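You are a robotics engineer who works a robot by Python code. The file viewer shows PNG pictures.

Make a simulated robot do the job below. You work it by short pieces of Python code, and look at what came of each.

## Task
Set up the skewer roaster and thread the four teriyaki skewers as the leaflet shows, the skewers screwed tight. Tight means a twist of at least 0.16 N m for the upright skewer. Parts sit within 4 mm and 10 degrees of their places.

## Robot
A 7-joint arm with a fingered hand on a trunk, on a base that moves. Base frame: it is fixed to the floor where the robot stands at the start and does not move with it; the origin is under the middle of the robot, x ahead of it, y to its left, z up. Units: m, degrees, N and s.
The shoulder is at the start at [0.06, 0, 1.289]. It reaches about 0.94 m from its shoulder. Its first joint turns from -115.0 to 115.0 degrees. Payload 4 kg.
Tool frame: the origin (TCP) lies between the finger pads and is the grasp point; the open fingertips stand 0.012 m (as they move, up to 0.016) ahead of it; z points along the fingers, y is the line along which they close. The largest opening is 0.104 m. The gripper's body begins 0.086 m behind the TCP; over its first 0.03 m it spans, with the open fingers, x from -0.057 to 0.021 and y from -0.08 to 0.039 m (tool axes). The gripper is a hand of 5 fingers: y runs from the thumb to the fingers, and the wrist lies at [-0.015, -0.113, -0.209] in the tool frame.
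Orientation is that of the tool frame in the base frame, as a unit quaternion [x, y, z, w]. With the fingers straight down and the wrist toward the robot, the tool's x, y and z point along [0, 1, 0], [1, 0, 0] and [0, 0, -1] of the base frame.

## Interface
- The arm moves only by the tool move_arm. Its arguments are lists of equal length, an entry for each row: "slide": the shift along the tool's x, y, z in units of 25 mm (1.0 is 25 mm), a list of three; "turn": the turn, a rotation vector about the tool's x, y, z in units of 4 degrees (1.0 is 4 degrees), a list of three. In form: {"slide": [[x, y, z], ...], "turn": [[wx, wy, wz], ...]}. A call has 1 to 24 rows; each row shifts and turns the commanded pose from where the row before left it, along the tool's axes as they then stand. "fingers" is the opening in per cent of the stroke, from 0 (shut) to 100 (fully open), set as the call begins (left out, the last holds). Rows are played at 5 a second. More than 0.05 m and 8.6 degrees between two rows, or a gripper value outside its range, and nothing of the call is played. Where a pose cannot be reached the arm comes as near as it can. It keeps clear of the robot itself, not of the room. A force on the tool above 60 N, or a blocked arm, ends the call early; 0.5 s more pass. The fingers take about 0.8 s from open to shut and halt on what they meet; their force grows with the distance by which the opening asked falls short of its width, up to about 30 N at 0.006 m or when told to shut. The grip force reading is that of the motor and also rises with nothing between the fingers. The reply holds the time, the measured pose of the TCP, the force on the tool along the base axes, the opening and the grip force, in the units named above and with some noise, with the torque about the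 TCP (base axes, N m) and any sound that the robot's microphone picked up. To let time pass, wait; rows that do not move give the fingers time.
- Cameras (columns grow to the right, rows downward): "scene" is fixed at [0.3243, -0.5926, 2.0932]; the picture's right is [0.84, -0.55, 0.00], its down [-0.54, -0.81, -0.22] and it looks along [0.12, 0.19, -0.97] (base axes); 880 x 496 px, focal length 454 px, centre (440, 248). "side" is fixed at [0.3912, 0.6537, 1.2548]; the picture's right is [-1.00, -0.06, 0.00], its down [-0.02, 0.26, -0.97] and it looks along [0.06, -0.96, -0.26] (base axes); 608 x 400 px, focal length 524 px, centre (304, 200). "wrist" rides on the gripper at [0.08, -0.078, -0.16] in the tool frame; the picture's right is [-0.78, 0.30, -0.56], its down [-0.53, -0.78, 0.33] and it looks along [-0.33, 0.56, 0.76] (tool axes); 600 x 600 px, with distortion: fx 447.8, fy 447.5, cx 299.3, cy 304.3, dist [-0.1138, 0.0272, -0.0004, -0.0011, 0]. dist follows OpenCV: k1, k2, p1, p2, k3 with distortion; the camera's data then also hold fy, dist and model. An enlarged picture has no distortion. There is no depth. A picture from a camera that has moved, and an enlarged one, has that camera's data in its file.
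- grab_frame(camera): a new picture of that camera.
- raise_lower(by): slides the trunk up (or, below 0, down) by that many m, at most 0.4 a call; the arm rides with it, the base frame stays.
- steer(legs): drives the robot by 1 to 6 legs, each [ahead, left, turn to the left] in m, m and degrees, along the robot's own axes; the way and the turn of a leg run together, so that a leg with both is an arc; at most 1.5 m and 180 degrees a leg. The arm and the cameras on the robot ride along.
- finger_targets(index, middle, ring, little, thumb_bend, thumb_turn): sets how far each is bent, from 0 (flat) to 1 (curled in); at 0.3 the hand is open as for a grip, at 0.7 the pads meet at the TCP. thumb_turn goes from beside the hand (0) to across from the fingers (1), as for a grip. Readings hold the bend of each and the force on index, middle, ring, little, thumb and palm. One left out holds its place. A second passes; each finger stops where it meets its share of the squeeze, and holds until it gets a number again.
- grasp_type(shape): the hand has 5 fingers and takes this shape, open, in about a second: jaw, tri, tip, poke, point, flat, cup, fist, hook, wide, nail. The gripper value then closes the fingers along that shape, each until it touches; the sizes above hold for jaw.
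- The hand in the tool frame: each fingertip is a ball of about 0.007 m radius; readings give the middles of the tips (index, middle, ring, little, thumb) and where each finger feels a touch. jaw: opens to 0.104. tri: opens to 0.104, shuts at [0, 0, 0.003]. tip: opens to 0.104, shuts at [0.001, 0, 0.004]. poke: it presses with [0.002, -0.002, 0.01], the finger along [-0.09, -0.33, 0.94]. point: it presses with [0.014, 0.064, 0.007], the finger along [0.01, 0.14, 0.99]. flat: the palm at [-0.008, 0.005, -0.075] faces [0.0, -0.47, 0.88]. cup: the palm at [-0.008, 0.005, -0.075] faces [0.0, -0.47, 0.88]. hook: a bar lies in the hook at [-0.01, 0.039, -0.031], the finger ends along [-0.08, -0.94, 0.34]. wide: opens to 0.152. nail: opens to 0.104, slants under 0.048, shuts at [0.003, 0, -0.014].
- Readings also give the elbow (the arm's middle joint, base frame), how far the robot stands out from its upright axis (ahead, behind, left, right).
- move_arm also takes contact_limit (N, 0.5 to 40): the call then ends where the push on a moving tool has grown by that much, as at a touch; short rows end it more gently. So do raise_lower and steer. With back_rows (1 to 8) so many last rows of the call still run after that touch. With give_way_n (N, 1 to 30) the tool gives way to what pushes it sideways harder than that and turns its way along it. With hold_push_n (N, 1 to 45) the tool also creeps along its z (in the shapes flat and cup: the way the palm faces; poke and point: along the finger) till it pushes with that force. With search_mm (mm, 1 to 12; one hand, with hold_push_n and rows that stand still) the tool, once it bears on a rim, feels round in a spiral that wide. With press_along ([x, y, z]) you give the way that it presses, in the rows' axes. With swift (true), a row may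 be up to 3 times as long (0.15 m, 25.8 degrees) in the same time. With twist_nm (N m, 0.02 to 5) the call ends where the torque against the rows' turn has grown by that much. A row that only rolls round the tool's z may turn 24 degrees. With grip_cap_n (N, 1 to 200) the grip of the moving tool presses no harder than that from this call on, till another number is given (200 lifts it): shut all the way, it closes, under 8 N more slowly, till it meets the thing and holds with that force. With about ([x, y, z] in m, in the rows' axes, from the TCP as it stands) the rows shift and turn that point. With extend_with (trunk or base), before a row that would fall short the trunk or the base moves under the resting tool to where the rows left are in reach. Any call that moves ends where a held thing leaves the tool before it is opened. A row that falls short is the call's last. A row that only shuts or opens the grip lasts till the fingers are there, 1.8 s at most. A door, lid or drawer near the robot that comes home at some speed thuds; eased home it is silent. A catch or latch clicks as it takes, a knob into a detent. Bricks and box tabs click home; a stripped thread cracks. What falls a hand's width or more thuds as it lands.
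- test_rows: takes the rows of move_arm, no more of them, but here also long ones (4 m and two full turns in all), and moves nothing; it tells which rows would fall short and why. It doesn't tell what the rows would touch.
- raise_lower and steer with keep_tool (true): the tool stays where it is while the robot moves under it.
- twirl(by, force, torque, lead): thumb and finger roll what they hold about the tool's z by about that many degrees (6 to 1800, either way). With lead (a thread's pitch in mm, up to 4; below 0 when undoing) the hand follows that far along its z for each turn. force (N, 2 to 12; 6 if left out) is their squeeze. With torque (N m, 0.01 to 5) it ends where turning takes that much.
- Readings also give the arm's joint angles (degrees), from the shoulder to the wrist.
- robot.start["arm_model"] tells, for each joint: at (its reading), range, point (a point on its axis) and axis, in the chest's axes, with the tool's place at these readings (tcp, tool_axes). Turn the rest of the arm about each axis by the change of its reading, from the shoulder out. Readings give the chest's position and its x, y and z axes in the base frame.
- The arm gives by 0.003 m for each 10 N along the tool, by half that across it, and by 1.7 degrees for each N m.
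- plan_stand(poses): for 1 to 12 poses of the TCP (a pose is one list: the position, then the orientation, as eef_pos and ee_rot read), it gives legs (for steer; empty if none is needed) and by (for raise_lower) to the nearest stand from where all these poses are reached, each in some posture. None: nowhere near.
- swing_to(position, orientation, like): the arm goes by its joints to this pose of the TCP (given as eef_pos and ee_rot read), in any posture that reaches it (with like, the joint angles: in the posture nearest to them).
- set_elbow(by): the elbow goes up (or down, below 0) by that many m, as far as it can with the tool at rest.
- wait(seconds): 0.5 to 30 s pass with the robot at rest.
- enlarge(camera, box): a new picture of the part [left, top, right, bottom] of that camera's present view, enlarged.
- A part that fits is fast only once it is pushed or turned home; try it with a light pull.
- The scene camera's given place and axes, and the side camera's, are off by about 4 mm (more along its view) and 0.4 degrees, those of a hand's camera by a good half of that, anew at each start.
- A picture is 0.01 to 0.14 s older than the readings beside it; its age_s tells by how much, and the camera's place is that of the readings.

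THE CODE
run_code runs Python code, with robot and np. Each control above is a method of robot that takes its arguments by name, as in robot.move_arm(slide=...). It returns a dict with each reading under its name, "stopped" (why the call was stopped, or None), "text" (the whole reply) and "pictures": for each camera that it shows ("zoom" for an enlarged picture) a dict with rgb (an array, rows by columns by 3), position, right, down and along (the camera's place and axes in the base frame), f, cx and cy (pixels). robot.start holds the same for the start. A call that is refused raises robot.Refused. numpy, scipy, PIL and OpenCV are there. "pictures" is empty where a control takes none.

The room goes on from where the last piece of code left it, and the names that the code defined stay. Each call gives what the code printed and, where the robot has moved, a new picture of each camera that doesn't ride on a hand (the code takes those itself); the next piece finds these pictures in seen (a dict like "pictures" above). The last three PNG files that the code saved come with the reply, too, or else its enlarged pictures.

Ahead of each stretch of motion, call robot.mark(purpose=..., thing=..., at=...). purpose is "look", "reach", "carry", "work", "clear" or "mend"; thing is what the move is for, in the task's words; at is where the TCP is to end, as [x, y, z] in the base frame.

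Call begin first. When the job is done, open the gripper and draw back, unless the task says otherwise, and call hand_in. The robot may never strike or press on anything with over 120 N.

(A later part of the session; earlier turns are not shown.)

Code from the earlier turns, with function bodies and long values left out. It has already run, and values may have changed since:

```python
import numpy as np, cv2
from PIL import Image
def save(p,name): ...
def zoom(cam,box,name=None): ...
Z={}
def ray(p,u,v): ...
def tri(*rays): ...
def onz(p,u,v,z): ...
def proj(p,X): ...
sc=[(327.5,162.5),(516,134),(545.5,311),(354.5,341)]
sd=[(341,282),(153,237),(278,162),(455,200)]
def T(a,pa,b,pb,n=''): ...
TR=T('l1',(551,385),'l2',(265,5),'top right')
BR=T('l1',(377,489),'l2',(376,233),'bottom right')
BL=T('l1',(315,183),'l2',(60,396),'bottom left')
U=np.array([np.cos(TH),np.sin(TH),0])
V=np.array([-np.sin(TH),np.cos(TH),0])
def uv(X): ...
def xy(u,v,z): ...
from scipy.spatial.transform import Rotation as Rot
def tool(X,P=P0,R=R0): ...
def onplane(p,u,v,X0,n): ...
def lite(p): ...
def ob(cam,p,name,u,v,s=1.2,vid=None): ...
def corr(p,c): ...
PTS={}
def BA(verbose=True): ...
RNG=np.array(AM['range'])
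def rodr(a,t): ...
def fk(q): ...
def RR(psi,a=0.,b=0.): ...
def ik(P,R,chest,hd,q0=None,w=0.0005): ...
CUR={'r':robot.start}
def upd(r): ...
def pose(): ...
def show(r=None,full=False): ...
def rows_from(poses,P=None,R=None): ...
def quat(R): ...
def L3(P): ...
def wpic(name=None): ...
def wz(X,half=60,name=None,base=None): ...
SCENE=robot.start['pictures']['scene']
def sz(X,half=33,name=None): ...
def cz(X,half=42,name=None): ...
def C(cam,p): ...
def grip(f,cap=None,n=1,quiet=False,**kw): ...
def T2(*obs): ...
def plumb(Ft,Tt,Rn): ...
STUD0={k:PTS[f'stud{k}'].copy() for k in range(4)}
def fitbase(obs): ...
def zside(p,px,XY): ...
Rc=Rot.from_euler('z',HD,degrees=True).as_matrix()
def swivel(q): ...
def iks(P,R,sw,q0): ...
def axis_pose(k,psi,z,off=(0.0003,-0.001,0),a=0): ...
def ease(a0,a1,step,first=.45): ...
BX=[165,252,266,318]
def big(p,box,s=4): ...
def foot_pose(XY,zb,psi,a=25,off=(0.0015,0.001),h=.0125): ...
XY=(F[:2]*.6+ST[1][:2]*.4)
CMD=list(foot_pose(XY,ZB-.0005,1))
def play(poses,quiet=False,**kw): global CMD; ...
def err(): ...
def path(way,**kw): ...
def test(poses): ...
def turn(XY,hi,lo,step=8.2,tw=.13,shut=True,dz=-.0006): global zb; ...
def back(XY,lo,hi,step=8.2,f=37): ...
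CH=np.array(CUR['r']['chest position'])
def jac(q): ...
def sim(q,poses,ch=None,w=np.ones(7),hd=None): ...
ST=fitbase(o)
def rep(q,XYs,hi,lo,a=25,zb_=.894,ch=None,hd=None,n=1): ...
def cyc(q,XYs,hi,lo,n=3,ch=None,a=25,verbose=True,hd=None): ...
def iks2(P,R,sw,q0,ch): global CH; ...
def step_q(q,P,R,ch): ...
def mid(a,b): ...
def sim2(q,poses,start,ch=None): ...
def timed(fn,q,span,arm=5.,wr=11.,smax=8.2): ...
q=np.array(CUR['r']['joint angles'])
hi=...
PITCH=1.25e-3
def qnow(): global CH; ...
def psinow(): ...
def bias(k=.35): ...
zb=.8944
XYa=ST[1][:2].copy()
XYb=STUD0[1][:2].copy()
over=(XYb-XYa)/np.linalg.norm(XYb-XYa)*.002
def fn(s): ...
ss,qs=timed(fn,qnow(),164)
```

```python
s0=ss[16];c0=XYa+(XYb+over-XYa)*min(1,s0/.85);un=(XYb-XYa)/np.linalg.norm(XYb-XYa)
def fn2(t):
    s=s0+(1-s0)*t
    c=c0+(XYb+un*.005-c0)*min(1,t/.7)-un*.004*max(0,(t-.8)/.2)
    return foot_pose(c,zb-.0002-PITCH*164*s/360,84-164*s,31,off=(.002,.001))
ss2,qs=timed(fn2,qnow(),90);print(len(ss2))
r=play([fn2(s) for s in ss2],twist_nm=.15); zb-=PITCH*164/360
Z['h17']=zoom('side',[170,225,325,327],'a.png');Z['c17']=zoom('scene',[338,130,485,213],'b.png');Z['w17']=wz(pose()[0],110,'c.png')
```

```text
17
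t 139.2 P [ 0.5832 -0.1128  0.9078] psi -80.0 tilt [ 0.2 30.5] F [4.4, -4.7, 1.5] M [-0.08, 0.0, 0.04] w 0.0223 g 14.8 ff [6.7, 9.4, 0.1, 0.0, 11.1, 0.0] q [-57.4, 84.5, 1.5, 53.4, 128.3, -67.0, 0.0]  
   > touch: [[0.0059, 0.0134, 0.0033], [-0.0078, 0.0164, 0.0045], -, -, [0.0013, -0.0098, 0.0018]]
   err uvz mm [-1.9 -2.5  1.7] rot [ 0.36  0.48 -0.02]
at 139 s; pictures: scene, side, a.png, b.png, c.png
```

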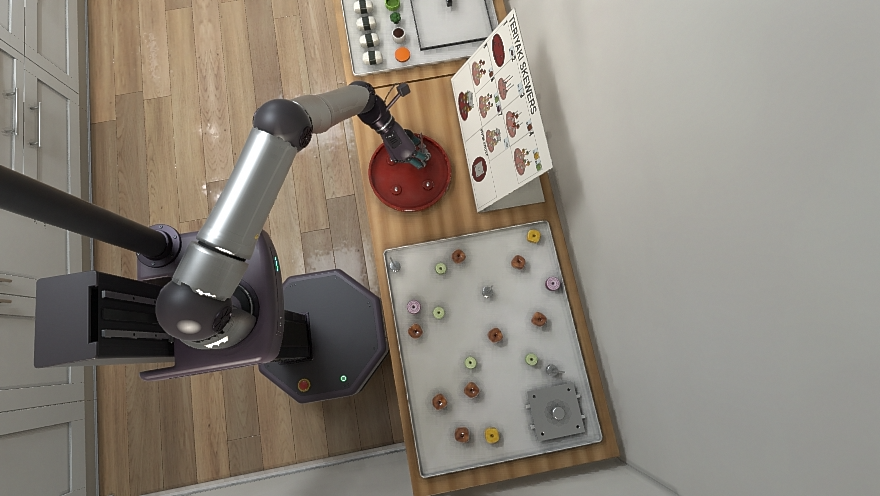

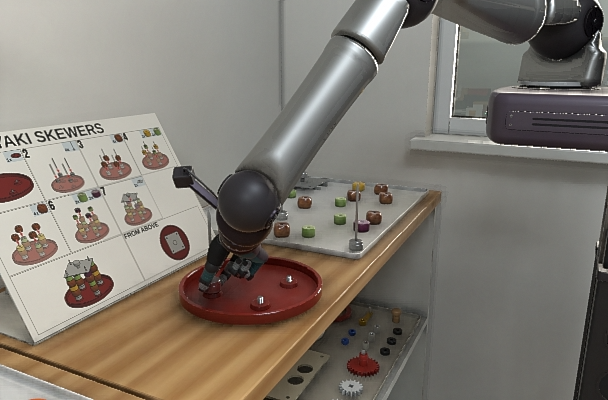

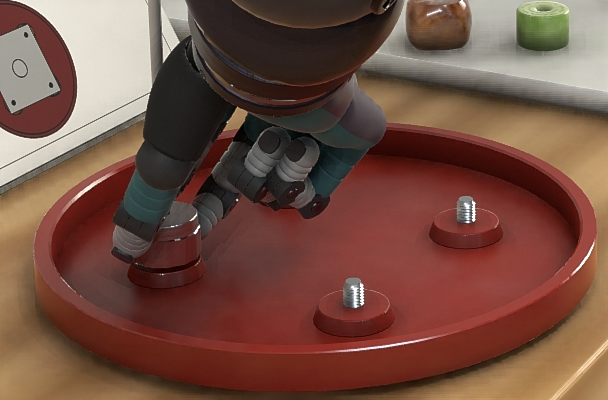

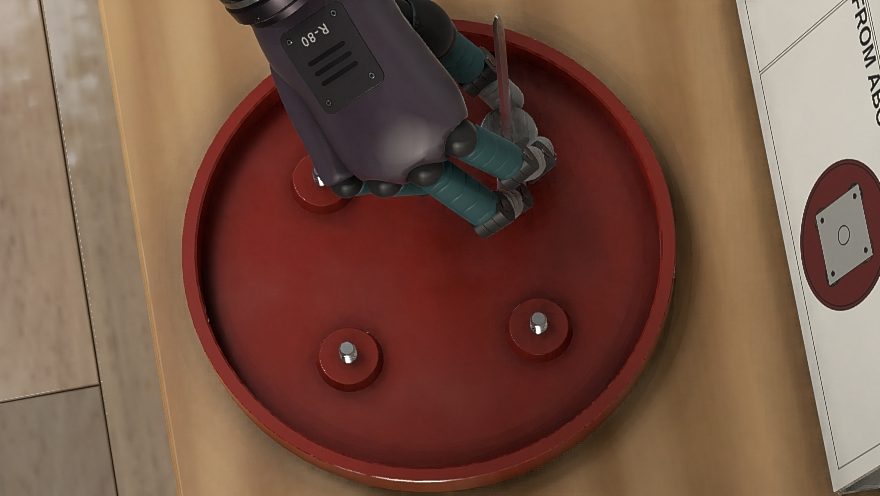

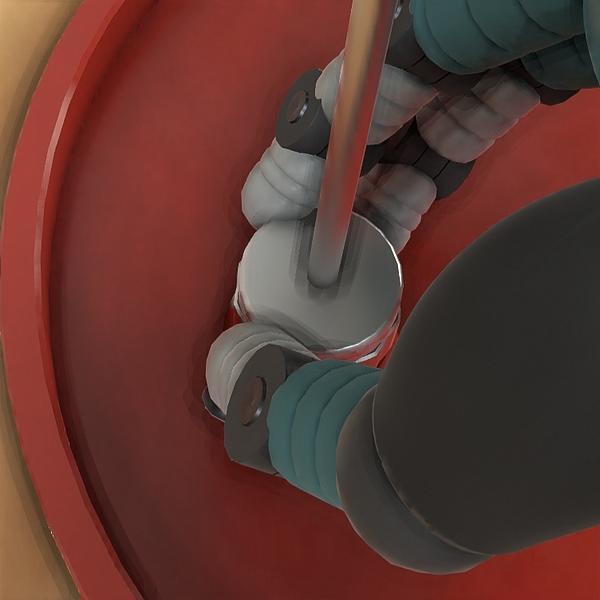

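```python
def match(img,tpl,c,rad):
    h,w=tpl.shape[:2];x0=int(max(0,c[0]-w//2-rad));y0=int(max(0,c[1]-h//2-rad))
    sub=img[y0:y0+h+2*rad,x0:x0+w+2*rad].astype(np.float32)
    m=cv2.matchTemplate(sub,tpl.astype(np.float32),cv2.TM_CCOEFF_NORMED);_,s,_,(x,y)=cv2.minMaxLoc(m)
    def sp(a,b,c_): return 0.5*(a-c_)/(a-2*b+c_)
    dx=sp(*m[y,x-1:x+2]) if 0<x<m.shape[1]-1 else 0;dy=sp(*m[y-1:y+2,x]) if 0<y<m.shape[0]-1 else 0
    return np.array([x0+x+dx+w//2,y0+y+dy+h//2]),s
def base_now(bare,name=None):
    global ST
    ps_=zoom('scene',[338,130,485,213],name);pd_=zoom('side',[170,225,325,327]);o={}
    for k in bare:
        rs=[]
        for cam,p,p0,px,(hw,hh,dy) in (('scene',ps_,Z['base_scene'],sc[k],(36,38,12)),('side',pd_,Z['base_side'],sd[k],(42,30,22))):
            c=np.round(np.array(px)+[0,dy]).astype(int);tpl=p0['rgb'][c[1]-hh:c[1]+hh+1,c[0]-hw:c[0]+hw+1]
            m,s=match(p['rgb'],tpl,c,35)
            if s>.9: rs.append((cam,ray(C(cam,p),*(proj(C(cam,p0),STUD0[k])+m-c))))
        if len(rs)==2: o[k]=tri(rs[0][1],rs[1][1])[0]
        elif len(rs)==1: oo,d=rs[0][1];o[k]=oo+d*(STUD0[k][2]-oo[2])/d[2]
        print(k,[x[0] for x in rs],end='; ')
    if len(o)>=2: ST=fitbase(o)
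    return o
base_now([0,2,3]);print(uv(ST[1]-STUD0[1]))
q=qnow()
for a in (25,28,31):
  for sw in (2,20,40,55,70):
    q0,e=iks(*foot_pose(ST[1],.894,-80,a),sw,q);out=[]
    for c in range(2):
      for x,y in((-80,82),(82,-80)):
        ss,qs=timed(lambda s:foot_pose(ST[1],.894,x+(y-x)*s,a),q0,162)
        q0=sim2(q0,[foot_pose(ST[1],.894,x+(y-x)*s,a) for s in ss],foot_pose(ST[1],.894,x,a))[-1];out.append((len(ss),int(swivel(q0))))
    print(a,sw,out,np.round(q0))
```

```text
0 ['side']; 2 ['scene']; 3 ['scene', 'side']; base shift uv mm [-3.8 -3. ] turn -0.04 res [0.1, 0.05, 0.09]
[-0.0038 -0.003   0.    ]
25 2 [(35, 89), (43, -5), (42, 91), (43, -92)] [-85. 109. -83.  52.  55.  71. 133.]
25 20 [(28, 79), (30, 10), (31, 84), (34, 2)] [-56.  84.   2.  52. 133. -68.  -7.]
25 40 [(23, 65), (24, 32), (24, 70), (25, 24)] [-47.  86.  23.  52. 111. -76.  -2.]
25 55 [(23, 54), (23, 51), (23, 57), (23, 46)] [-38.  91.  43.  52.  91. -86.   0.]
25 70 [(23, 43), (23, 69), (23, 43), (23, 69)] [-32. 100.  63.  52.  70. -96.  -1.]
28 2 [(41, 96), (36, -4), (35, 4), (35, -4)] [-60.  84.  -4.  54. 137. -65.  -5.]
28 20 [(30, 86), (32, 11), (33, 91), (36, 3)] [-56.  84.   3.  54. 129. -68.  -2.]
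28 40 [(25, 73), (25, 32), (26, 78), (27, 23)] [-47.  86.  22.  54. 109. -76.   2.]
28 55 [(24, 62), (24, 49), (24, 66), (24, 43)] [-39.  91.  40.  54.  91. -85.   4.]
28 70 [(24, 51), (24, 68), (24, 52), (24, 66)] [-33.  99.  60.  54.  70. -95.   2.]
31 2 [(32, 1), (32, 1), (32, 1), (32, 1)] [-58.  84.   1.  55. 128. -67.   1.]
31 20 [(33, 93), (35, 12), (38, 97), (43, 6)] [-55.  84.   6.  55. 123. -69.   3.]
31 40 [(26, 80), (27, 31), (29, 86), (30, 23)] [-48.  86.  22.  55. 106. -76.   6.]
31 55 [(24, 70), (24, 48), (25, 74), (25, 41)] [-41.  90.  38.  55.  91. -84.   8.]
31 70 [(24, 59), (24, 67), (24, 61), (24, 63)] [-34.  98.  57.  55.  71. -94.   6.]
at 139 s; pictures: 179_zoom.png, 180_zoom.png
```

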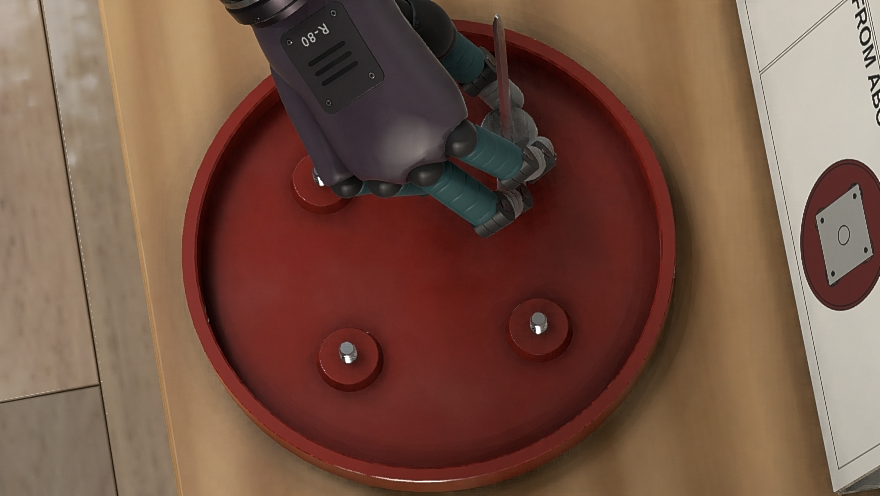

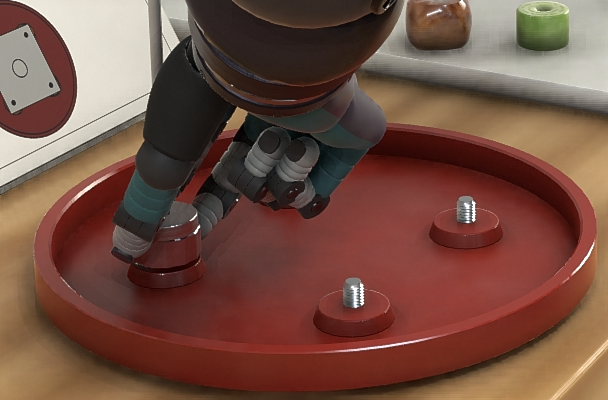

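```python
XY=ST[1][:2].copy()
robot.mark(purpose='work',thing='skewer',at=L3(foot_pose(XY,zb,82)[0]))
r=play([tuple(CMD)]+path([foot_pose(XY,zb,-80,25)],wmax=3,v0=.02,v1=.02),fingers=38);bias()
q=qnow();print(swivel(q),r['elbow'])
q1,e=iks(*foot_pose(XY,zb,-80),68,q);dz=fk(q1)[2][3][2]-fk(q)[2][3][2];print(dz)
r=upd(robot.set_elbow(by=float(dz)));show(r);print(swivel(qnow()),r['elbow'])
```

```text
t 142.4 P [ 0.5793 -0.1133  0.9075] psi -79.9 tilt [-0.1 24.8] F [-0.2, -0.3, -0.9] M [-0.01, -0.03, 0.01] w 0.0395 g 0.1 ff [0.1, 0.1, 0.0, 0.0, 0.0, 0.0] q [-54.9, 84.2, 4.4, 51.8, 130.1, -69.3, -6.6]  
   err uvz mm [-1.6 -0.7  1.2] rot [-0.07  0.24  0.06]
4.655061575834225 [0.31, -0.1222, 1.3458]
-0.09070526147920813
t 144.3 P [ 0.5786 -0.1137  0.9088] psi -79.9 tilt [-0.1 24.8] F [0.3, -0.4, 0.6] M [-0.01, 0.02, 0.01] w 0.0394 g 0.0 ff [0.1, 0.0, 0.0, 0.1, 0.0, 0.0] q [-33.6, 89.3, 53.4, 57.1, 83.3, -93.7, -0.5]  
56.58117876966208 [0.3548, -0.2448, 1.2665]
at 144 s; pictures: scene, side
```

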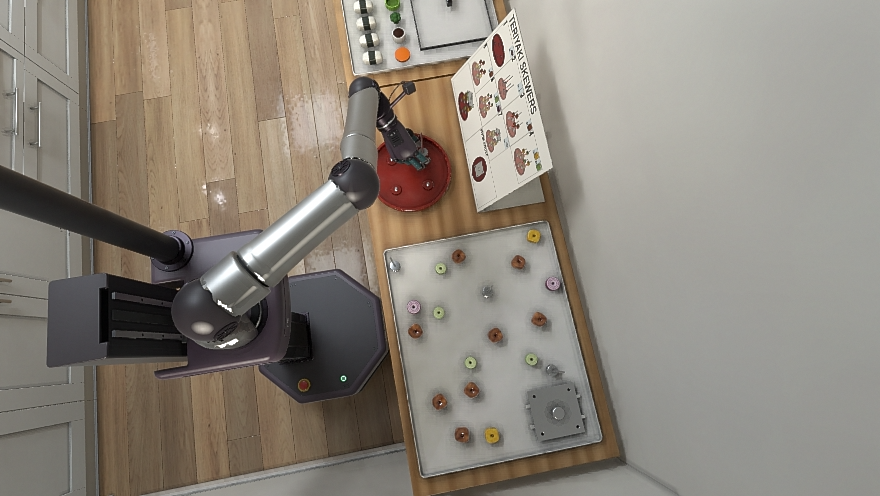

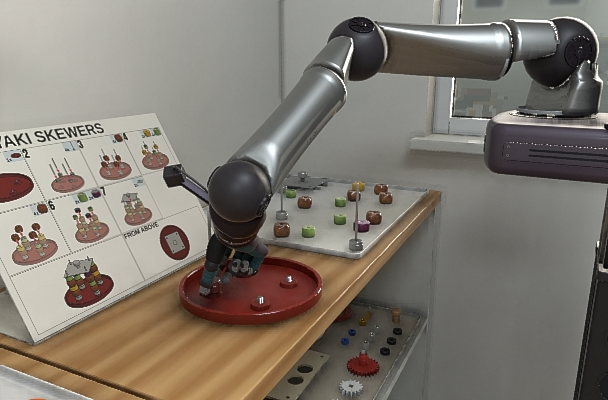

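```python
def back(XY,hi,a=25,bump=0.,f=38):
    lo=psinow();P0_=CMD[0]-foot_pose(XY,zb,lo,a)[0]
    def fn(s):
        P,R=foot_pose(XY,zb+abs(bump)*.0006*np.sin(np.pi*s),lo+(hi-lo)*s,a+bump*np.sin(np.pi*s)**2); return P+P0_*max(0,1-s*6),R
    ss,qs=timed(fn,qnow(),hi-lo,arm=6.5,wr=14,smax=8.3)
    r=play([fn(s) for s in ss][:0]+[tuple(CMD)]+[fn(s) for s in ss],fingers=f,quiet=True);bias(.25)
    print('back',len(ss),end=' ');brief();return r
def brief():
    r=CUR['r'];print('t',r['time_s'],'psi %.0f'%psinow(),'F',r['ft_force'],'Mz',r['moment'][2],'err',np.round(uv(pose()[0]-CMD[0])*1000,1),'q',np.round(r['joint angles']),'sw %.0f'%swivel(qnow()),'elbow z',r['elbow'][2],r['stopped'] or '',[l for l in r['text'].split('\n') if 'sound' in l or 'heard' in l] or '')
def turn(XY,lo,a=25,home=None,smax=8.2,tw=.13,shut=True,dz=-.0006,cap=15):
    global zb
    hi=psinow() if not shut else np.degrees(np.arctan2(CMD[1][:,1]@V,CMD[1][:,1]@U))
    d=np.zeros(2) if home is None else home[:2]-XY; un=d/max(np.linalg.norm(d),1e-9)
    def fn(s):
        c=XY+(d+un*.0055)*min(1,s/.6)-un*.0045*np.clip((s-.7)/.2,0,1)
        return foot_pose(c,zb+dz*min(1,s*5)-PITCH*(hi-lo)*s/360,hi+(lo-hi)*s,a)
    ss,qs=timed(fn,qnow(),hi-lo,smax=smax)
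    poses=([tuple(CMD)] if shut else [])+[fn(s) for s in ss]
    r=play(poses,twist_nm=tw,quiet=True,**(dict(fingers=0,grip_cap_n=cap) if shut else {}))
    zb-=PITCH*(hi-psinow())/360
    print('turn',len(ss),end=' ');brief();return r
bias()
for i in range(3):
    r=back(XY,80)
    if r['stopped']: break
    r=turn(XY,-80,home=STUD0[1] if i==0 else None)
    base_now([0,2,3],'a.png');XY=ST[1][:2].copy()
    if r['stopped']: break
Z['h18']=zoom('side',BX,'b.png');print(zb)
```

```text
back 21 t 149.2 psi 80 F [0.7, 0.3, -0.4] Mz -0.02 err [-0.1 -0.8 -0. ] q [ -9.  85.  40.  56.   6.  46. -61.] sw 41 elbow z 1.2953  
turn 23 t 155.3 psi -80 F [-1.9, -3.0, 0.2] Mz 0.01 err [-0.4 -1.1  0.6] q [-35.  89.  50.  55.  87. -92.  -2.] sw 53 elbow z 1.2724  
0 ['side']; 2 ['scene']; 3 ['scene', 'side']; base shift uv mm [-1.4 -0.7] turn -0.44 res [0.06, 0.05, 0.08]
back 21 t 160.9 psi 80 F [0.7, 0.6, -0.5] Mz 0.02 err [-0.8 -1.1  1.1] q [ -9.  85.  41.  56.   3.  45. -60.] sw 43 elbow z 1.2915  
turn 23 t 166.7 psi -80 F [4.7, 0.1, 2.8] Mz 0.03 err [ 1.2 -0.3  3.5] q [-35.  88.  48.  56.  88. -91.  -1.] sw 51 elbow z 1.2747  
0 ['side']; 2 ['scene']; 3 ['scene', 'side']; base shift uv mm [-1.4 -0.8] turn -0.44 res [0.06, 0.04, 0.07]
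back 21 t 173.1 psi 80 F [0.2, 0.2, 0.0] Mz 0.0 err [-1.1 -0.4  1.4] q [ -8.  85.  42.  56.   2.  46. -58.] sw 44 elbow z 1.2865  
turn 23 t 179.4 psi -80 F [7.5, -0.3, 0.9] Mz 0.1 err [ 0.6 -0.4  1.4] q [-36.  87.  46.  56.  90. -90.  -1.] sw 49 elbow z 1.2796  
0 ['side']; 2 ['scene']; 3 ['scene', 'side']; base shift uv mm [-1.4 -0.8] turn -0.43 res [0.07, 0.05, 0.08]
0.8921673754663072
at 179 s; pictures: scene, side, a.png, b.png
```

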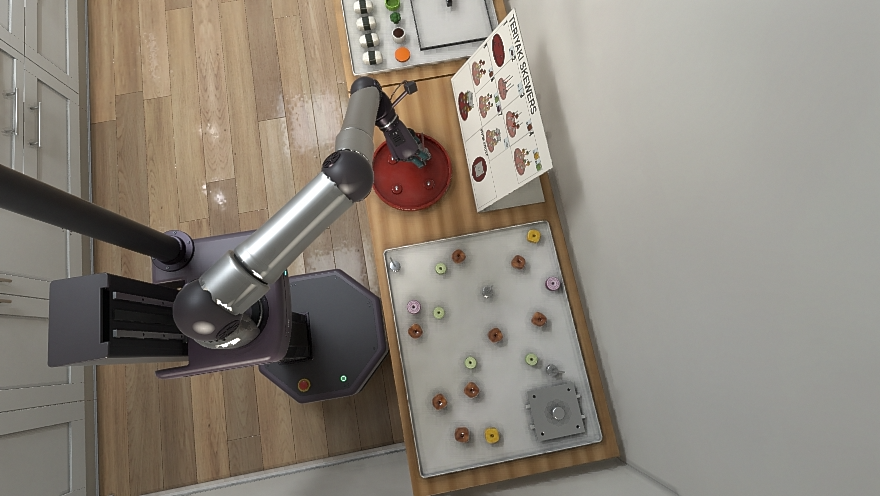

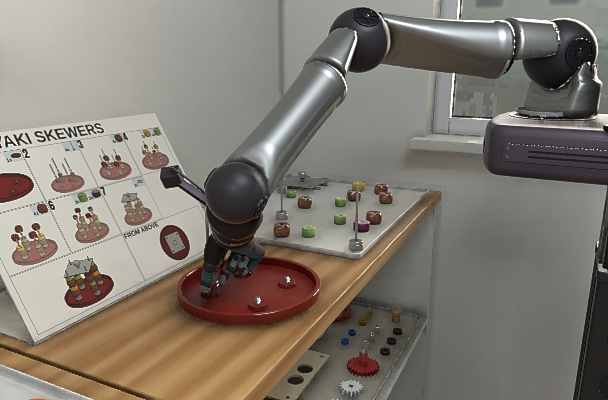

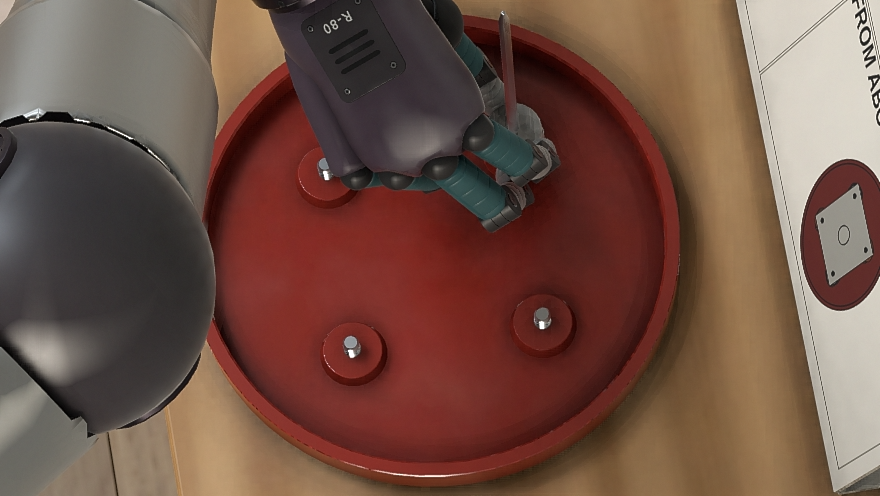

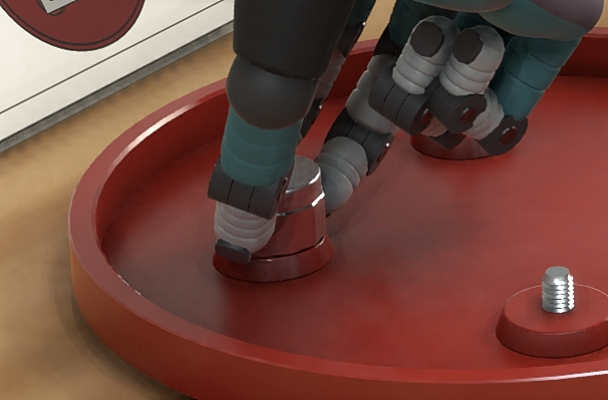

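```python
r=back(XY,80)
r=turn(XY,-80,smax=6,tw=.12);show()
base_now([0,2,3]);Z['h18']=zoom('side',BX,'a.png');print(zb)
```

```text
back 21 t 185.7 psi 80 F [0.3, -0.3, 0.9] Mz 0.0 err [-2.4  0.1  1.1] q [ -8.  86.  44.  56.  -1.  46. -57.] sw 46 elbow z 1.2828  
turn 28 t 188.4 psi 60 F [-2.1, 1.9, 1.5] Mz 0.14 err [0. 0. 0.] q [ -4.  81.  42.  71.   4.  23. -47.] sw 44 elbow z 1.3118 stopped in row 6: the torque grew by the amount asked; the commanded pose is now the measured one 
t 188.4 P [ 0.5833 -0.1147  0.9057] psi 60.4 tilt [-0.2 25.3] F [-2.1, 1.9, 1.5] M [0.01, 0.0, 0.14] w 0.0221 g 15.0 ff [8.0, 6.7, 0.0, 0.0, 13.2, 0.0] q [-3.7, 81.2, 42.3, 71.0, 4.2, 22.9, -47.3] STOP stopped in row 6: the torque grew by the amount asked; the commanded pose is now the measured one
   > touch: [[0.0059, 0.012, 0.003], [-0.007, 0.0139, 0.0042], -, -, [-0.0008, -0.0124, 0.0018]]
0 ['scene', 'side']; 2 ['side']; 3 ['scene', 'side']; base shift uv mm [-1.5 -0.8] turn -0.46 res [0.06, 0.04, 0.03]
0.8920994136541814
at 188 s; pictures: scene, side, a.png
```

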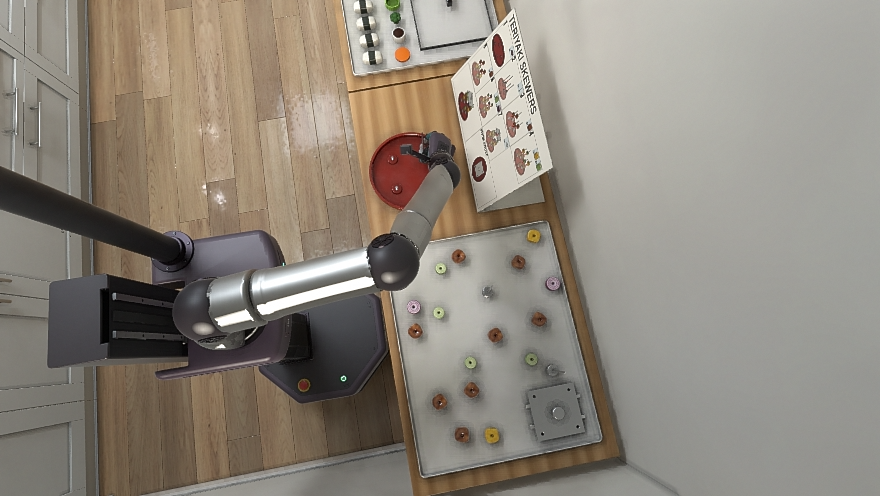

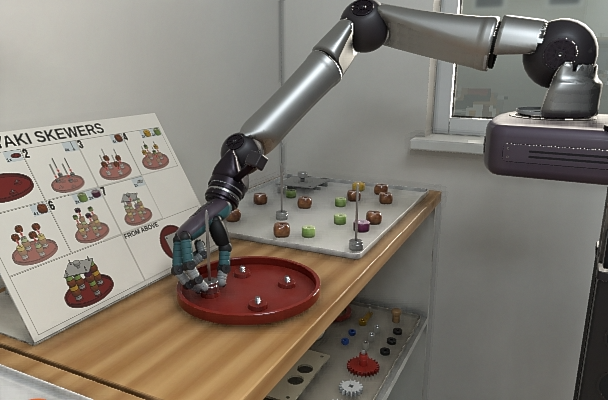

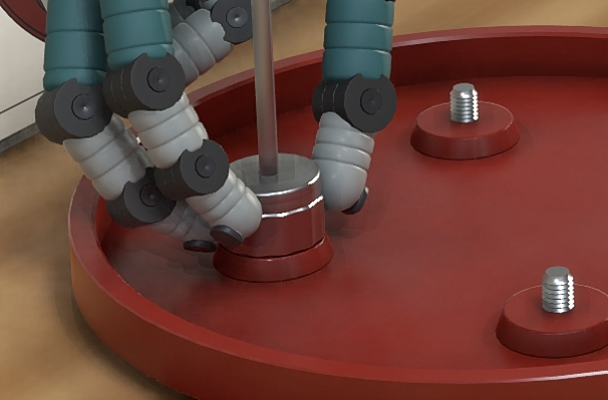

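```python
def tighten(XY,deg,tw,step=2.5,a=25):
    global zb
    hi=psinow();P0_=CMD[0]-foot_pose(XY,zb,hi,a)[0]
    ps=hi-np.arange(1,int(deg/step)+1)*step
    poses=[]
    for i,p in enumerate(ps):
        P,R=foot_pose(XY,zb-.0006,p,a);poses.append((P+P0_*max(0,1-(i+1)/4),R))
    r=play(poses,twist_nm=tw,grip_cap_n=22,quiet=True);print('tighten',end=' ');brief();return r
r=tighten(XY,55,.09);show()
r=upd(robot.wait(seconds=.5));print(r['text'][:260])
base_now([0,2,3]);Z['h18']=zoom('side',BX,'a.png')
```

```text
tighten t 189.8 psi 54 F [-2.3, 1.2, 1.3] Mz 0.2 err [0. 0. 0.] q [ -3.  80.  41.  76.   6.  15. -44.] sw 43 elbow z 1.324 stopped in row 4: the torque grew by the amount asked; the commanded pose is now the measured one 
t 189.8 P [ 0.5832 -0.1144  0.9057] psi 53.7 tilt [-0.1 25.2] F [-2.3, 1.2, 1.3] M [0.03, -0.04, 0.2] w 0.0206 g 22.3 ff [11.9, 9.5, 0.0, 0.0, 19.7, 0.0] q [-3.4, 79.5, 41.4, 75.6, 6.2, 15.1, -43.6] STOP stopped in row 4: the torque grew by the amount asked; the commanded pose is now the measured one
   > touch: [[0.0059, 0.0119, 0.0029], [-0.0075, 0.0144, 0.0038], -, -, [-0.0013, -0.0126, 0.0017]]
time_s: 190.3
eef_pos: [0.5831, -0.1144, 0.9058]
ee_rot: [0.49, 0.844, 0.11, -0.187]
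ft_force: [-1.3, 1.1, 0.2]
mean force: [-1.3, 1.15, 1.3]
moment: [0.04, -0.08, 0.22]
width: 0.0206
gripper_force: 22.4
shape: tri
bend: [0.64, 0.63, 1.0, 1.0, 0.62, 1.0]
finge
0 ['scene', 'side']; 2 ['side']; 3 ['scene', 'side']; base shift uv mm [-1.5 -0.8] turn -0.47 res [0.06, 0.03, 0.03]
at 190 s; pictures: scene, side, a.png
```

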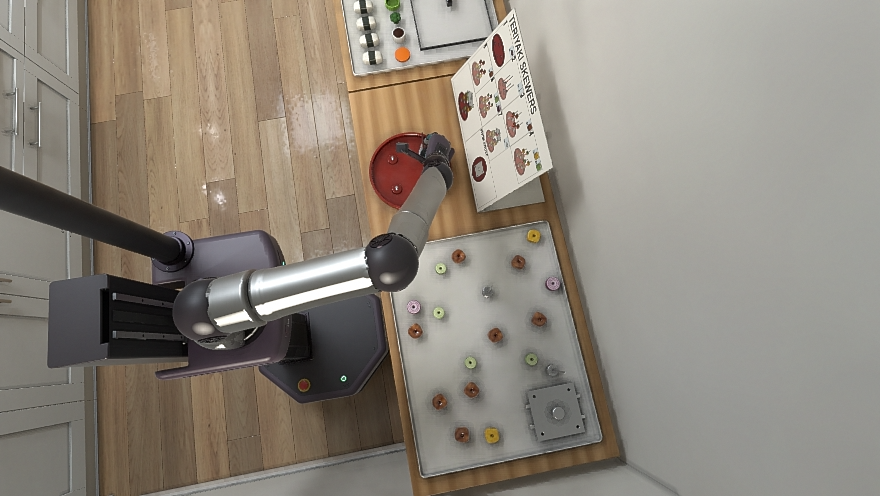

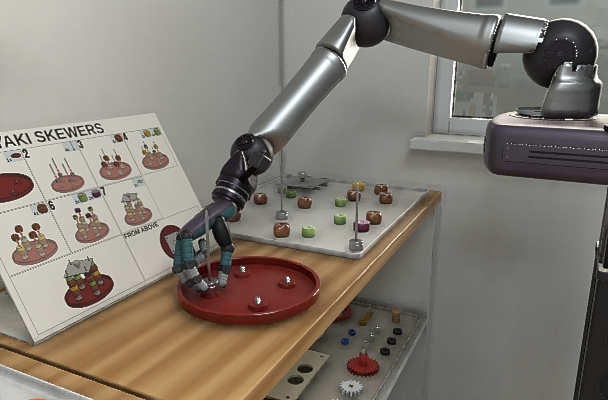

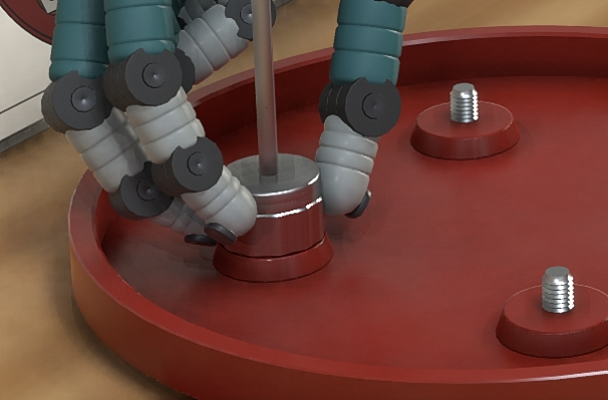

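```python
def chain(pts,rs,n=3):
    out=[]
    for i in range(len(pts)-1):
        for t in np.linspace(0,1,n,endpoint=False): out.append([*(np.array(pts[i])*(1-t)+np.array(pts[i+1])*t),rs[i]*(1-t)+rs[i+1]*t])
    out.append([*pts[-1],rs[-1]]);return out
def hand(w):
    yt=w/2+.007;t=(yt-.019)/.039
    li=lambda a,b:np.array(a)*(1-t)+np.array(b)*t
    S=chain([(.0127,.031,-.083),li((.011,.040,-.036),(.012,.048,-.0385)),li((.0095,.031,-.011),(.011,.056,-.0156)),(.0083,yt,.004)],[.0105,.0105,.009,.007])
    S+=chain([(-.009,.038,-.0845),li((-.009,.055,-.037),(-.0097,.066,-.0436)),li((-.009,.037,-.011),(-.009,.066,-.016)),(-.0087,yt,.004)],[.0105,.0105,.009,.007])
    S+=chain([(.003,-.025,-.09),li((0,-.040,-.048),(0,-.047,-.055)),li((0,-.030,-.016),(0,-.055,-.022)),(0,-yt,.003)],[.018,.014,.010,.0075])
    nf=len(S)
    S+=chain([(-.028,.035,-.085),(-.027,.033,-.040),(-.026,.005,-.038),(-.025,-.006,-.056)],[.0105,.0105,.009,.007])
    S+=chain([(-.047,.028,-.088),(-.044,.026,-.047),(-.040,.002,-.045),(-.036,-.008,-.062)],[.0105,.010,.009,.007])
    for x0,x1 in((.009,.005),(-.009,-.008),(-.027,-.021),(-.044,-.034)): S+=chain([(x0,.022,-.088),(x0,-.012,-.104),(x1,-.045,-.118)],[.014,.016,.018])
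    S+=chain([(-.015,-.060,-.138),(-.015,-.09,-.178),(-.015,-.113,-.209)],[.040,.046,.058])
    S+=chain([(.02,-.08,-.165),(.085,-.086,-.171)],[.01,.024])
    return np.array(S)
def overlay(p,cam,name,w):
    P,R=pose();im=p['rgb'].copy();q=C(cam,p)
    for s in hand(w):
        X=P+R@s[:3];c=proj(q,X);cv2.circle(im,(int(c[0]),int(c[1])),int(q['f']*s[3]/((X-q['position'])@q['along'])),(255,255,0),1)
    Image.fromarray(im).save(name)
overlay(sz(pose()[0]+[0,0,.08],85),'side','a.png',.021)
overlay(cz(pose()[0]+[0,0,.08],60),'scene','b.png',.021)
overlay(wpic(),'wrist','c.png',.021)
```

```text
Traceback (most recent call last):
  File "code53", line 27, in <module>
    overlay(wpic(),'wrist','c.png',.021)
    ~~~~~~~^^^^^^^^^^^^^^^^^^^^^^^^^^^^^
  File "code53", line 23, in overlay
    X=P+R@s[:3];c=proj(q,X);cv2.circle(im,(int(c[0]),int(c[1])),int(q['f']*s[3]/((X-q['position'])@q['along'])),(255,255,0),1)
                            ~~~~~~~~~~^^^^^^^^^^^^^^^^^^^^^^^^^^^^^^^^^^^^^^^^^^^^^^^^^^^^^^^^^^^^^^^^^^^^^^^^^^^^^^^^^^^^^^^^
cv2.error: OpenCV(4.12.0) :-1: error: (-5:Bad argument) in function 'circle'
> Overload resolution failed:
>  - Can't parse 'center'. Sequence item with index 0 has a wrong type
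>  - Can't parse 'center'. Sequence item with index 0 has a wrong type
at 190 s; pictures: a.png, b.png
```

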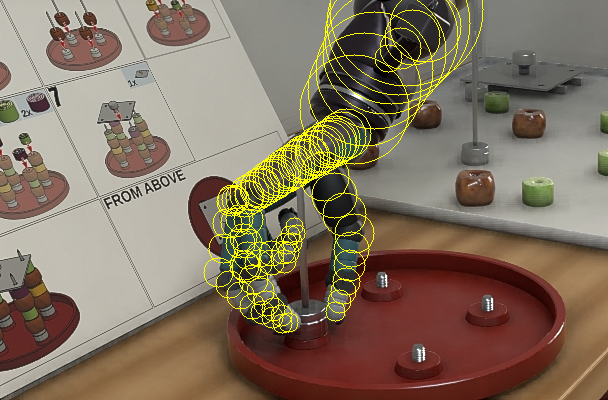

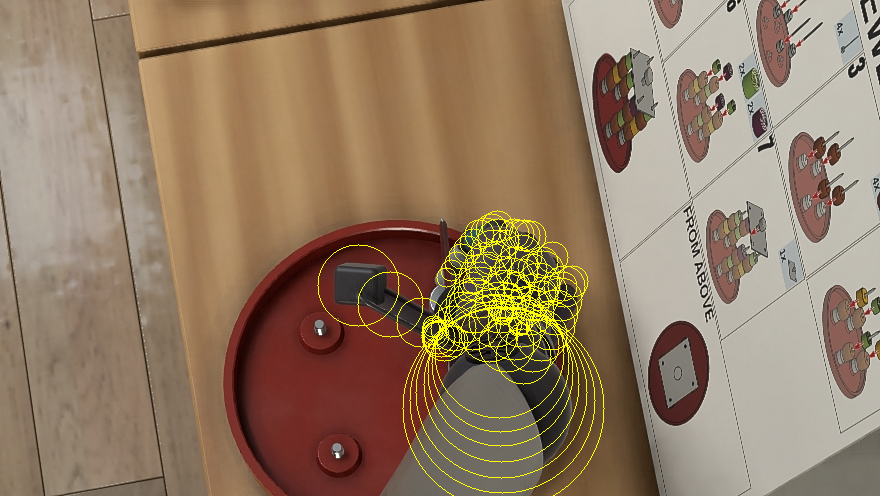

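```python
ZT=.8844
PX={'m1':('t1',(470,124)),'m2':('t2',(473,247)),'m3':('t4',(182,216)),'m4':('t4',(660,240)),'m5':('t6',(416,175)),'m6':('t5',(429,121)),'m7':('t5',(236,191)),'m8':('t5',(371,389)),'g1':('t1',(364,200)),'g2':('t4',(323,104)),'g3':('t4',(511.5,404)),'g4':('t6',(370,414)),'p1':('t4',(173.5,71)),'p2':('t2',(677,379)),'y1':('t2',(562,93)),'y2':('t5',(549.5,390))}
HT={'m':.026,'g':.019,'p':.019,'y':.019};RD={'m':.0205,'g':.0142,'p':.018,'y':.0205}
TRAY={n:onz(C('scene',Z[k]),*px,ZT+HT[n[0]]) for n,(k,px) in PX.items()}
for n in('s1','s3','s4'): TRAY[n]=PTS[n+'f'].copy()
TRAY['lid']=PTS['knob'].copy()
ZB0=.8920
STACK={1:[]}   # stud -> list of pieces
trayc=[onz(C('scene',SCENE),*px,.897) for px in((385,250),(548,221),(602,442),(421,478))]
def obstacles(skip=()):
    O=[]  # (name,x,y,r,ztop)
    for n,p in TRAY.items():
        if n in skip: continue
        if n[0]=='s': O+=[(n,p[0],p[1],.0135,ZT+.017),(n+'rod',p[0],p[1],.0025,ZT+.1345)]
        elif n=='lid': O+=[(n,p[0],p[1],.015,p[2]),(n+'plate',p[0],p[1],.08,.8975)]
        else: O.append((n,p[0],p[1],RD[n[0]],p[2]))
    for k in range(4):
        x,y=ST[k][:2]
        if k in STACK:
            O.append((f'rod{k}',x,y,.0025,ZB0+.1345));z=ZB0+.017
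            if f'foot{k}' not in skip: O.append((f'foot{k}',x,y,.0135,z))
            for n in STACK[k]: z+=HT[n[0]];O.append((f'{n}@{k}',x,y,RD[n[0]],z))
        elif f'foot{k}' not in skip: O.append((f'stud{k}',x,y,.004,.9013))
    c=np.mean([ST[k] for k in range(4)],0)
    for t in np.linspace(0,2*np.pi,90,endpoint=False): O.append(('rim',c[0]+.1125*np.cos(t),c[1]+.1125*np.sin(t),.004,.8995))
    for i in range(4):
        for t in np.linspace(0,1,70): p=trayc[i]*(1-t)+trayc[(i+1)%4]*t;O.append(('trayrim',p[0],p[1],.003,.898))
    return [o[0] for o in O],np.array([o[1:] for o in O])
ln=np.cross(BR-BL,TR-BR);ln/=np.linalg.norm(ln);ln*=-np.sign(ln@U)
def clear(P,R,w,O,S=None):
    S=hand(w) if S is None else S;X=S[:,:3]@R.T+P;names,A=O
    dr=np.linalg.norm(X[:,None,:2]-A[None,:,:2],axis=2)-A[None,:,2];dz=X[:,None,2]-A[None,:,3]
    d=np.where((dr>0)&(dz>0),np.hypot(dr,dz),np.maximum(dr,dz))-S[:,3:4]
    i,j=np.unravel_index(d.argmin(),d.shape);best=(d[i,j],names[j])
    # leaflet, walls
    rel=X-BR;e1=(BL-BR)/np.linalg.norm(BL-BR);e2=(TR-BR)/np.linalg.norm(TR-BR)
    a=np.clip(rel@e1,0,.42);b=np.clip(rel@e2,0,.302);dl=(np.linalg.norm(rel-a[:,None]*e1-b[:,None]*e2,axis=1)-S[:,3]).min()
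    inside=((X@U>.70+.57*(X[:,2]-.886))&(X[:,2]<1.15));dside=np.where(inside,np.abs(X@V+.054)-S[:,3],1).min()
    for v in((dl,'leaflet'),(dside,'leafletside'),((X@V+.745-S[:,3]).min(),'wall'),((.935-X@U-S[:,3]).min(),'backwall')):
        if v[0]<best[0]: best=v
    return best
for n in('s1','s3','s4'):
    O=obstacles((n,))
    print(n,[(ps,int(1000*clear(*foot_pose(TRAY[n],ZT,ps,h=.0155),.04,O)[0]),clear(*foot_pose(TRAY[n],ZT,ps,h=.0155),.04,O)[1]) for ps in range(-90,91,15)])
for k,have in((2,(1,)),(0,(1,2)),(3,(1,2,0))):
    STACK={j:[] for j in have};O=obstacles((f'foot{k}',))
    print(k,[(ps,int(1000*clear(*foot_pose(ST[k],ZB0,ps),.04,O)[0]),clear(*foot_pose(ST[k],ZB0,ps),.04,O)[1]) for ps in range(-140,121,10)])
STACK={1:[]}
```

```text
s1 [(-90, -2, 'trayrim'), (-75, 0, 'trayrim'), (-60, -4, 'trayrim'), (-45, -6, 'trayrim'), (-30, -5, 'trayrim'), (-15, -3, 'trayrim'), (0, -2, 'trayrim'), (15, -2, 'trayrim'), (30, -4, 'trayrim'), (45, -8, 'trayrim'), (60, -4, 'trayrim'), (75, 1, 'trayrim'), (90, 1, 'trayrim')]
s3 [(-90, 36, 'm4'), (-75, 28, 'm4'), (-60, 28, 'm4'), (-45, 29, 'm4'), (-30, 21, 'm4'), (-15, 22, 'm4'), (0, 29, 'm4'), (15, 35, 'm4'), (30, 41, 'm2'), (45, 31, 'm2'), (60, 28, 'm2'), (75, 32, 'm2'), (90, 24, 'm2')]
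s4 [(-90, -11, 'lidplate'), (-75, -11, 'lidplate'), (-60, -11, 'lidplate'), (-45, -7, 'lidplate'), (-30, -4, 'lidplate'), (-15, 2, 'lidplate'), (0, 10, 'lidplate'), (15, 2, 'lidplate'), (30, -2, 'lidplate'), (45, -7, 'lidplate'), (60, -7, 'lidplate'), (75, -7, 'lidplate'), (90, -37, 'backwall')]
2 [(-140, -36, 'rod1'), (-130, -23, 'rod1'), (-120, -8, 'rod1'), (-110, 7, 'rod1'), (-100, 15, 'rim'), (-90, 11, 'rim'), (-80, 7, 'rim'), (-70, 5, 'rim'), (-60, 4, 'rim'), (-50, 2, 'rim'), (-40, 1, 'rim'), (-30, 1, 'rim'), (-20, 1, 'rim'), (-10, 2, 'rim'), (0, 3, 'rim'), (10, 4, 'rim'), (20, 6, 'rim'), (30, 8, 'rim'), (40, 12, 'rim'), (50, 16, 'rim'), (60, 19, 'rim'), (70, 16, 'rim'), (80, 13, 'rim'), (90, 11, 'rim'), (100, 10, 'rim'), (110, 9, 'rim'), (120, 8, 'rim')]
0 [(-140, 12, 'rim'), (-130, 16, 'rim'), (-120, 19, 'rim'), (-110, 16, 'rim'), (-100, 13, 'rim'), (-90, 11, 'rim'), (-80, 10, 'rim'), (-70, 9, 'rim'), (-60, 8, 'rim'), (-50, 8, 'rim'), (-40, 8, 'rim'), (-30, 9, 'rim'), (-20, 10, 'rim'), (-10, 12, 'rim'), (0, 15, 'rim'), (10, 18, 'rim'), (20, 15, 'rod1'), (30, 16, 'rod1'), (40, 18, 'rod1'), (50, 11, 'rod1'), (60, 4, 'rod1'), (70, -8, 'rod1'), (80, -18, 'rod2'), (90, -21, 'rod2'), (100, -13, 'rod1'), (110, -16, 'rod1'), (120, -26, 'rod1')]
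3 [(-140, -36, 'rod0'), (-130, -23, 'rod0'), (-120, -8, 'rod0'), (-110, 1, 'rim'), (-100, 2, 'rim'), (-90, 3, 'rim'), (-80, 4, 'rim'), (-70, 5, 'rim'), (-60, 8, 'rim'), (-50, 12, 'rim'), (-40, 16, 'rim'), (-30, 19, 'rim'), (-20, 16, 'rim'), (-10, 13, 'rim'), (0, 11, 'rim'), (10, 10, 'rim'), (20, 9, 'rim'), (30, 8, 'rim'), (40, 7, 'rim'), (50, 8, 'rim'), (60, 4, 'rod2'), (70, -8, 'rod2'), (80, -7, 'rod2'), (90, -10, 'rod2'), (100, -13, 'rod2'), (110, -16, 'rod2'), (120, -26, 'rod2')]
at 190 s; pictures: none, as the robot has not moved
```

```python
def plane(cam,p,a,b):
    o,d1=ray(C(cam,p),*a);_,d2=ray(C(cam,p),*b);n=np.cross(d1,d2);return o,n/np.linalg.norm(n)
o,n=plane('scene',Z['t1'],(40,89),(535,0))
for px in((0,338),(300,391)):
    oo,d=ray(C('side',Z['s1']),*px);X=oo+d*((o-oo)@n)/(d@n);print('left rim',uv(X))
o,n=plane('scene',Z['t1'],(24,108),(85,495))
for px in((400,365),(600,192)):
    oo,d=ray(C('side',Z['s1']),*px);X=oo+d*((o-oo)@n)/(d@n);print('front rim',uv(X))
print(uv(TRAY['s1']),[uv(t) for t in trayc]);q=qnow();print(CH)
def cycle_map(k,hi,lo,sws):
    for sw in sws:
        qa,e=iks(*foot_pose(ST[k],.894,lo),sw,np.array([-30,85,45,70,80,-85,5.]));out=[];q0=qa;st_=[]
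        for c in range(2):
          for x,y in((lo,hi),(hi,lo)):
            ss,qs=timed(lambda s:foot_pose(ST[k],.894,x+(y-x)*s),q0,hi-lo)
            q0=sim2(q0,[foot_pose(ST[k],.894,x+(y-x)*s) for s in ss],foot_pose(ST[k],.894,x))[-1];out.append((len(ss),int(swivel(q0))));st_.append(q0)
        print(k,sw,out,np.round(st_[0]),np.round(st_[1]),'elbow z',round(fk(st_[1])[2][3][2]+CH[2],2))
cycle_map(2,88,-92,(10,25,40,55,70));cycle_map(0,45,-125,(10,25,40,55,70));cycle_map(3,45,-95,(10,25,40,55,70))
```

```text
left rim [ 0.5597 -0.1231  0.8923]
left rim [ 0.4469 -0.125   0.8918]
front rim [ 0.4294 -0.1733  0.8882]
front rim [ 0.4325 -0.4182  0.8836]
[ 0.4542 -0.1745  0.9018] [array([ 0.4337, -0.126 ,  0.897 ]), array([ 0.8855, -0.1188,  0.897 ]), array([ 0.8947, -0.6943,  0.897 ]), array([ 0.4417, -0.7017,  0.897 ])]
[-0.0429 -0.2751  1.26  ]
2 10 [(33, 87), (35, 2), (37, 91), (39, -3)] [ 11. 103.  79.  61. -51.  63. -46.] [-50.  73.   2.  69. 134. -68.   0.] elbow z 1.36
2 25 [(27, 77), (29, 17), (30, 82), (32, 9)] [ 10.  98.  71.  61. -41.  59. -50.] [-41.  74.  17.  69. 120. -74.   6.] elbow z 1.36
2 40 [(24, 67), (25, 33), (25, 72), (26, 25)] [  8.  93.  63.  61. -29.  56. -55.] [-33.  78.  32.  69. 106. -83.   9.] elbow z 1.33
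2 55 [(24, 56), (24, 51), (24, 59), (24, 47)] [  5.  89.  53.  61. -16.  54. -61.] [-25.  85.  49.  69.  91. -93.  11.] elbow z 1.29
2 70 [(24, 45), (24, 69), (24, 46), (24, 69)] [  2.  85.  44.  61.  -3.  53. -68.] [ -19.   93.   64.   69.   76. -103.   10.] elbow z 1.24
0 10 [(28, 24), (29, 5), (29, 20), (30, 1)] [-16.  67.  25.  97. -50. -15.  35.] [ -57.   89.    5.   32.  157. -100.   17.] elbow z 1.27
0 25 [(26, 32), (27, 20), (27, 30), (27, 15)] [-10.  70.  33.  97. -34. -11.  13.] [ -53.   90.   19.   32.  144. -102.   21.] elbow z 1.26
0 40 [(24, 37), (25, 35), (25, 36), (25, 31)] [ -6.  72.  37.  97. -19.  -9.  -5.] [ -49.   91.   35.   32.  130. -105.   24.] elbow z 1.25
0 55 [(24, 41), (24, 52), (24, 40), (24, 49)] [ -4.  74.  40.  97.  -5.  -9. -21.] [ -46.   95.   50.   32.  114. -109.   26.] elbow z 1.23
0 70 [(24, 44), (24, 69), (24, 44), (24, 68)] [ -3.  75.  42.  97.   7.  -9. -36.] [ -44.   99.   66.   32.   98. -113.   28.] elbow z 1.21
3 10 [(21, 8), (21, 7), (21, 5), (22, 5)] [-17.  61.   9. 106. -63. -30.  49.] [-53.  69.   8.  80. 134. -69.  14.] elbow z 1.39
3 25 [(20, 29), (20, 22), (20, 25), (20, 19)] [  1.  67.  29. 106. -56. -16.  28.] [-44.  71.  22.  80. 121. -76.  19.] elbow z 1.37
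3 40 [(19, 38), (19, 37), (19, 37), (19, 33)] [  8.  71.  37. 106. -39. -10.   4.] [-35.  76.  36.  80. 109. -85.  23.] elbow z 1.34
3 55 [(18, 43), (18, 52), (18, 42), (18, 50)] [ 10.  73.  41. 106. -23.  -8. -14.] [-28.  83.  50.  80.  97. -95.  26.] elbow z 1.3
3 70 [(18, 45), (18, 69), (18, 45), (18, 68)] [ 12.  75.  43. 106. -10.  -8. -29.] [ -22.   91.   62.   80.   84. -105.   26.] elbow z 1.25
at 190 s; pictures: none, as the robot has not moved
```

```python
_obs=obstacles
def obstacles(skip=()):
    names,A=_obs(skip);A[[i for i,n in enumerate(names) if n=='trayrim'],3]=.8935;return names,A
def check(poses,w,skip=(),extra=None,show_=True,ws=None):
    O=obstacles(skip);res=[];prev=tuple(CMD)
    for i,ps in enumerate(poses):
        S=hand(w if ws is None else ws[i]);S=S if extra is None else np.vstack([S,extra])
        res.append(min(clear(*ps,w,O,S),clear(*mid(prev,ps),w,O,S)));prev=ps
    qs=sim2(qnow(),poses,tuple(CMD));d=np.abs(np.diff(np.vstack([qnow(),qs]),axis=0))
    if show_: print(len(poses),'rows; clear',[(int(1000*c),n) for c,n in res if c<.015],'min',round(1000*min(res)[0],1),min(res)[1],'\n  q end',np.round(qs[-1]),'sw',round(swivel(qs[-1])),'maxstep',np.round(d.max(0)),'margin',np.minimum(qs-RNG[:,0],RNG[:,1]-qs).min().round(),'elbow zmin',round(min(fk(x)[2][3][2] for x in qs)+CH[2],2))
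    return res,qs
def up(P,z): return np.array([P[0],P[1],z])
P,R=CMD
for psi in (0,30,60,80):
    Pg,Rg=foot_pose(TRAY['s3'],ZT,psi,h=.018)
    way=[(up(P,1.05)+xy(0,-.03,0),R),(up(Pg,1.06),Rg),(Pg,Rg,.03)]
    poses=[tuple(CMD)]+path(way,blend=[.06,.04],v1=.005);print(psi);check(poses,.039)
```

```text
0
21 rows; clear [(4, 'rim'), (3, 'foot1'), (7, 'rod1'), (0, 'rod1'), (-1, 'rod1'), (7, 's3'), (6, 's3')] min -2.0 rod1 
  q end [ 46.  77.  42.  92.  11.  -2. -44.] sw 45 maxstep [6. 6. 1. 4. 2. 3. 2.] margin 50.0 elbow zmin 1.32
30
21 rows; clear [(4, 'rim'), (3, 'foot1'), (7, 'rod1'), (0, 'rod1'), (-1, 'rod1'), (7, 's3'), (6, 's3')] min -1.9 rod1 
  q end [ 42.  80.  41.  74.   7.  31. -61.] sw 43 maxstep [6. 6. 1. 3. 1. 3. 2.] margin 59.0 elbow zmin 1.32
60
21 rows; clear [(4, 'rim'), (3, 'foot1'), (7, 'rod1'), (0, 'rod1'), (-1, 'rod1'), (7, 's3'), (6, 's3')] min -1.9 rod1 
  q end [ 32.  87.  41.  51.  -1.  63. -74.] sw 43 maxstep [5. 6. 1. 6. 1. 6. 4.] margin 47.0 elbow zmin 1.28
80
21 rows; clear [(4, 'rim'), (3, 'foot1'), (7, 'rod1'), (0, 'rod1'), (-1, 'rod1'), (7, 's3'), (6, 's3')] min -1.9 rod1 
  q end [ 23.  93.  41.  31.  -6.  84. -84.] sw 43 maxstep [5. 6. 2. 8. 2. 8. 5.] margin 28.0 elbow zmin 1.24
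at 190 s; pictures: none, as the robot has not moved
```

```python
def away(psi): return -RR(psi)[:,0]
P,R=CMD;psi=psinow()
Pg,Rg=foot_pose(TRAY['s3'],ZT,35,h=.0175)
way=[(P+[0,0,.045]+away(psi)*.018,R,.025),(up(P,1.03)+away(psi)*.03+xy(-.02,-.12,0),R),(up(Pg,1.06)+away(35)*.012,Rg),(Pg,Rg,.03)]
poses=[tuple(CMD)]+path(way,blend=[.02,.06,.035],v0=.008,v1=.005);res,_=check(poses,.039)
if min(res)[0]>.001:
    robot.mark(purpose='clear',thing='skewer',at=L3(poses[7][0]))
    robot.mark(purpose='reach',thing='skewer',at=L3(Pg))
    r=play(poses,fingers=38)
    Z['w20']=wz(pose()[0],110,'a.png');Z['h20']=sz(TRAY['s3']+[0,0,.0],33,'b.png')
    print(proj(C('wrist',Z['w20']),TRAY['s3']),proj(C('side',Z['h20']),TRAY['s3']))
    Z['h21']=sz(ST[1]+[0,0,.065],55,'c.png')
```

```text
21 rows; clear [(4, 'rim'), (5, 'foot1'), (12, 'foot1'), (10, 'rod1'), (13, 'rod1'), (7, 's3'), (6, 's3')] min 4.1 rim 
  q end [ 41.  81.  41.  70.   5.  37. -62.] sw 43 maxstep [6. 4. 2. 5. 1. 3. 2.] margin 59.0 elbow zmin 1.31
t 196.3 P [ 0.5118 -0.5383  0.9019] psi 34.5 tilt [-0.3 25. ] F [-0.3, -0.3, 0.1] M [-0.06, 0.02, 0.02] w 0.0394 g 0.1 ff [0.0, 0.0, 0.0, 0.0, 0.0, 0.1] q [41.4, 81.2, 41.9, 71.4, 4.3, 35.5, -61.6]  
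   err uvz mm [0.2 0.5 0. ] rot [ 0.06 -0.26 -0.45]
[295.4089 290.2953] [308.6206 202.5668]
at 196 s; pictures: scene, side, a.png, b.png, c.png
```

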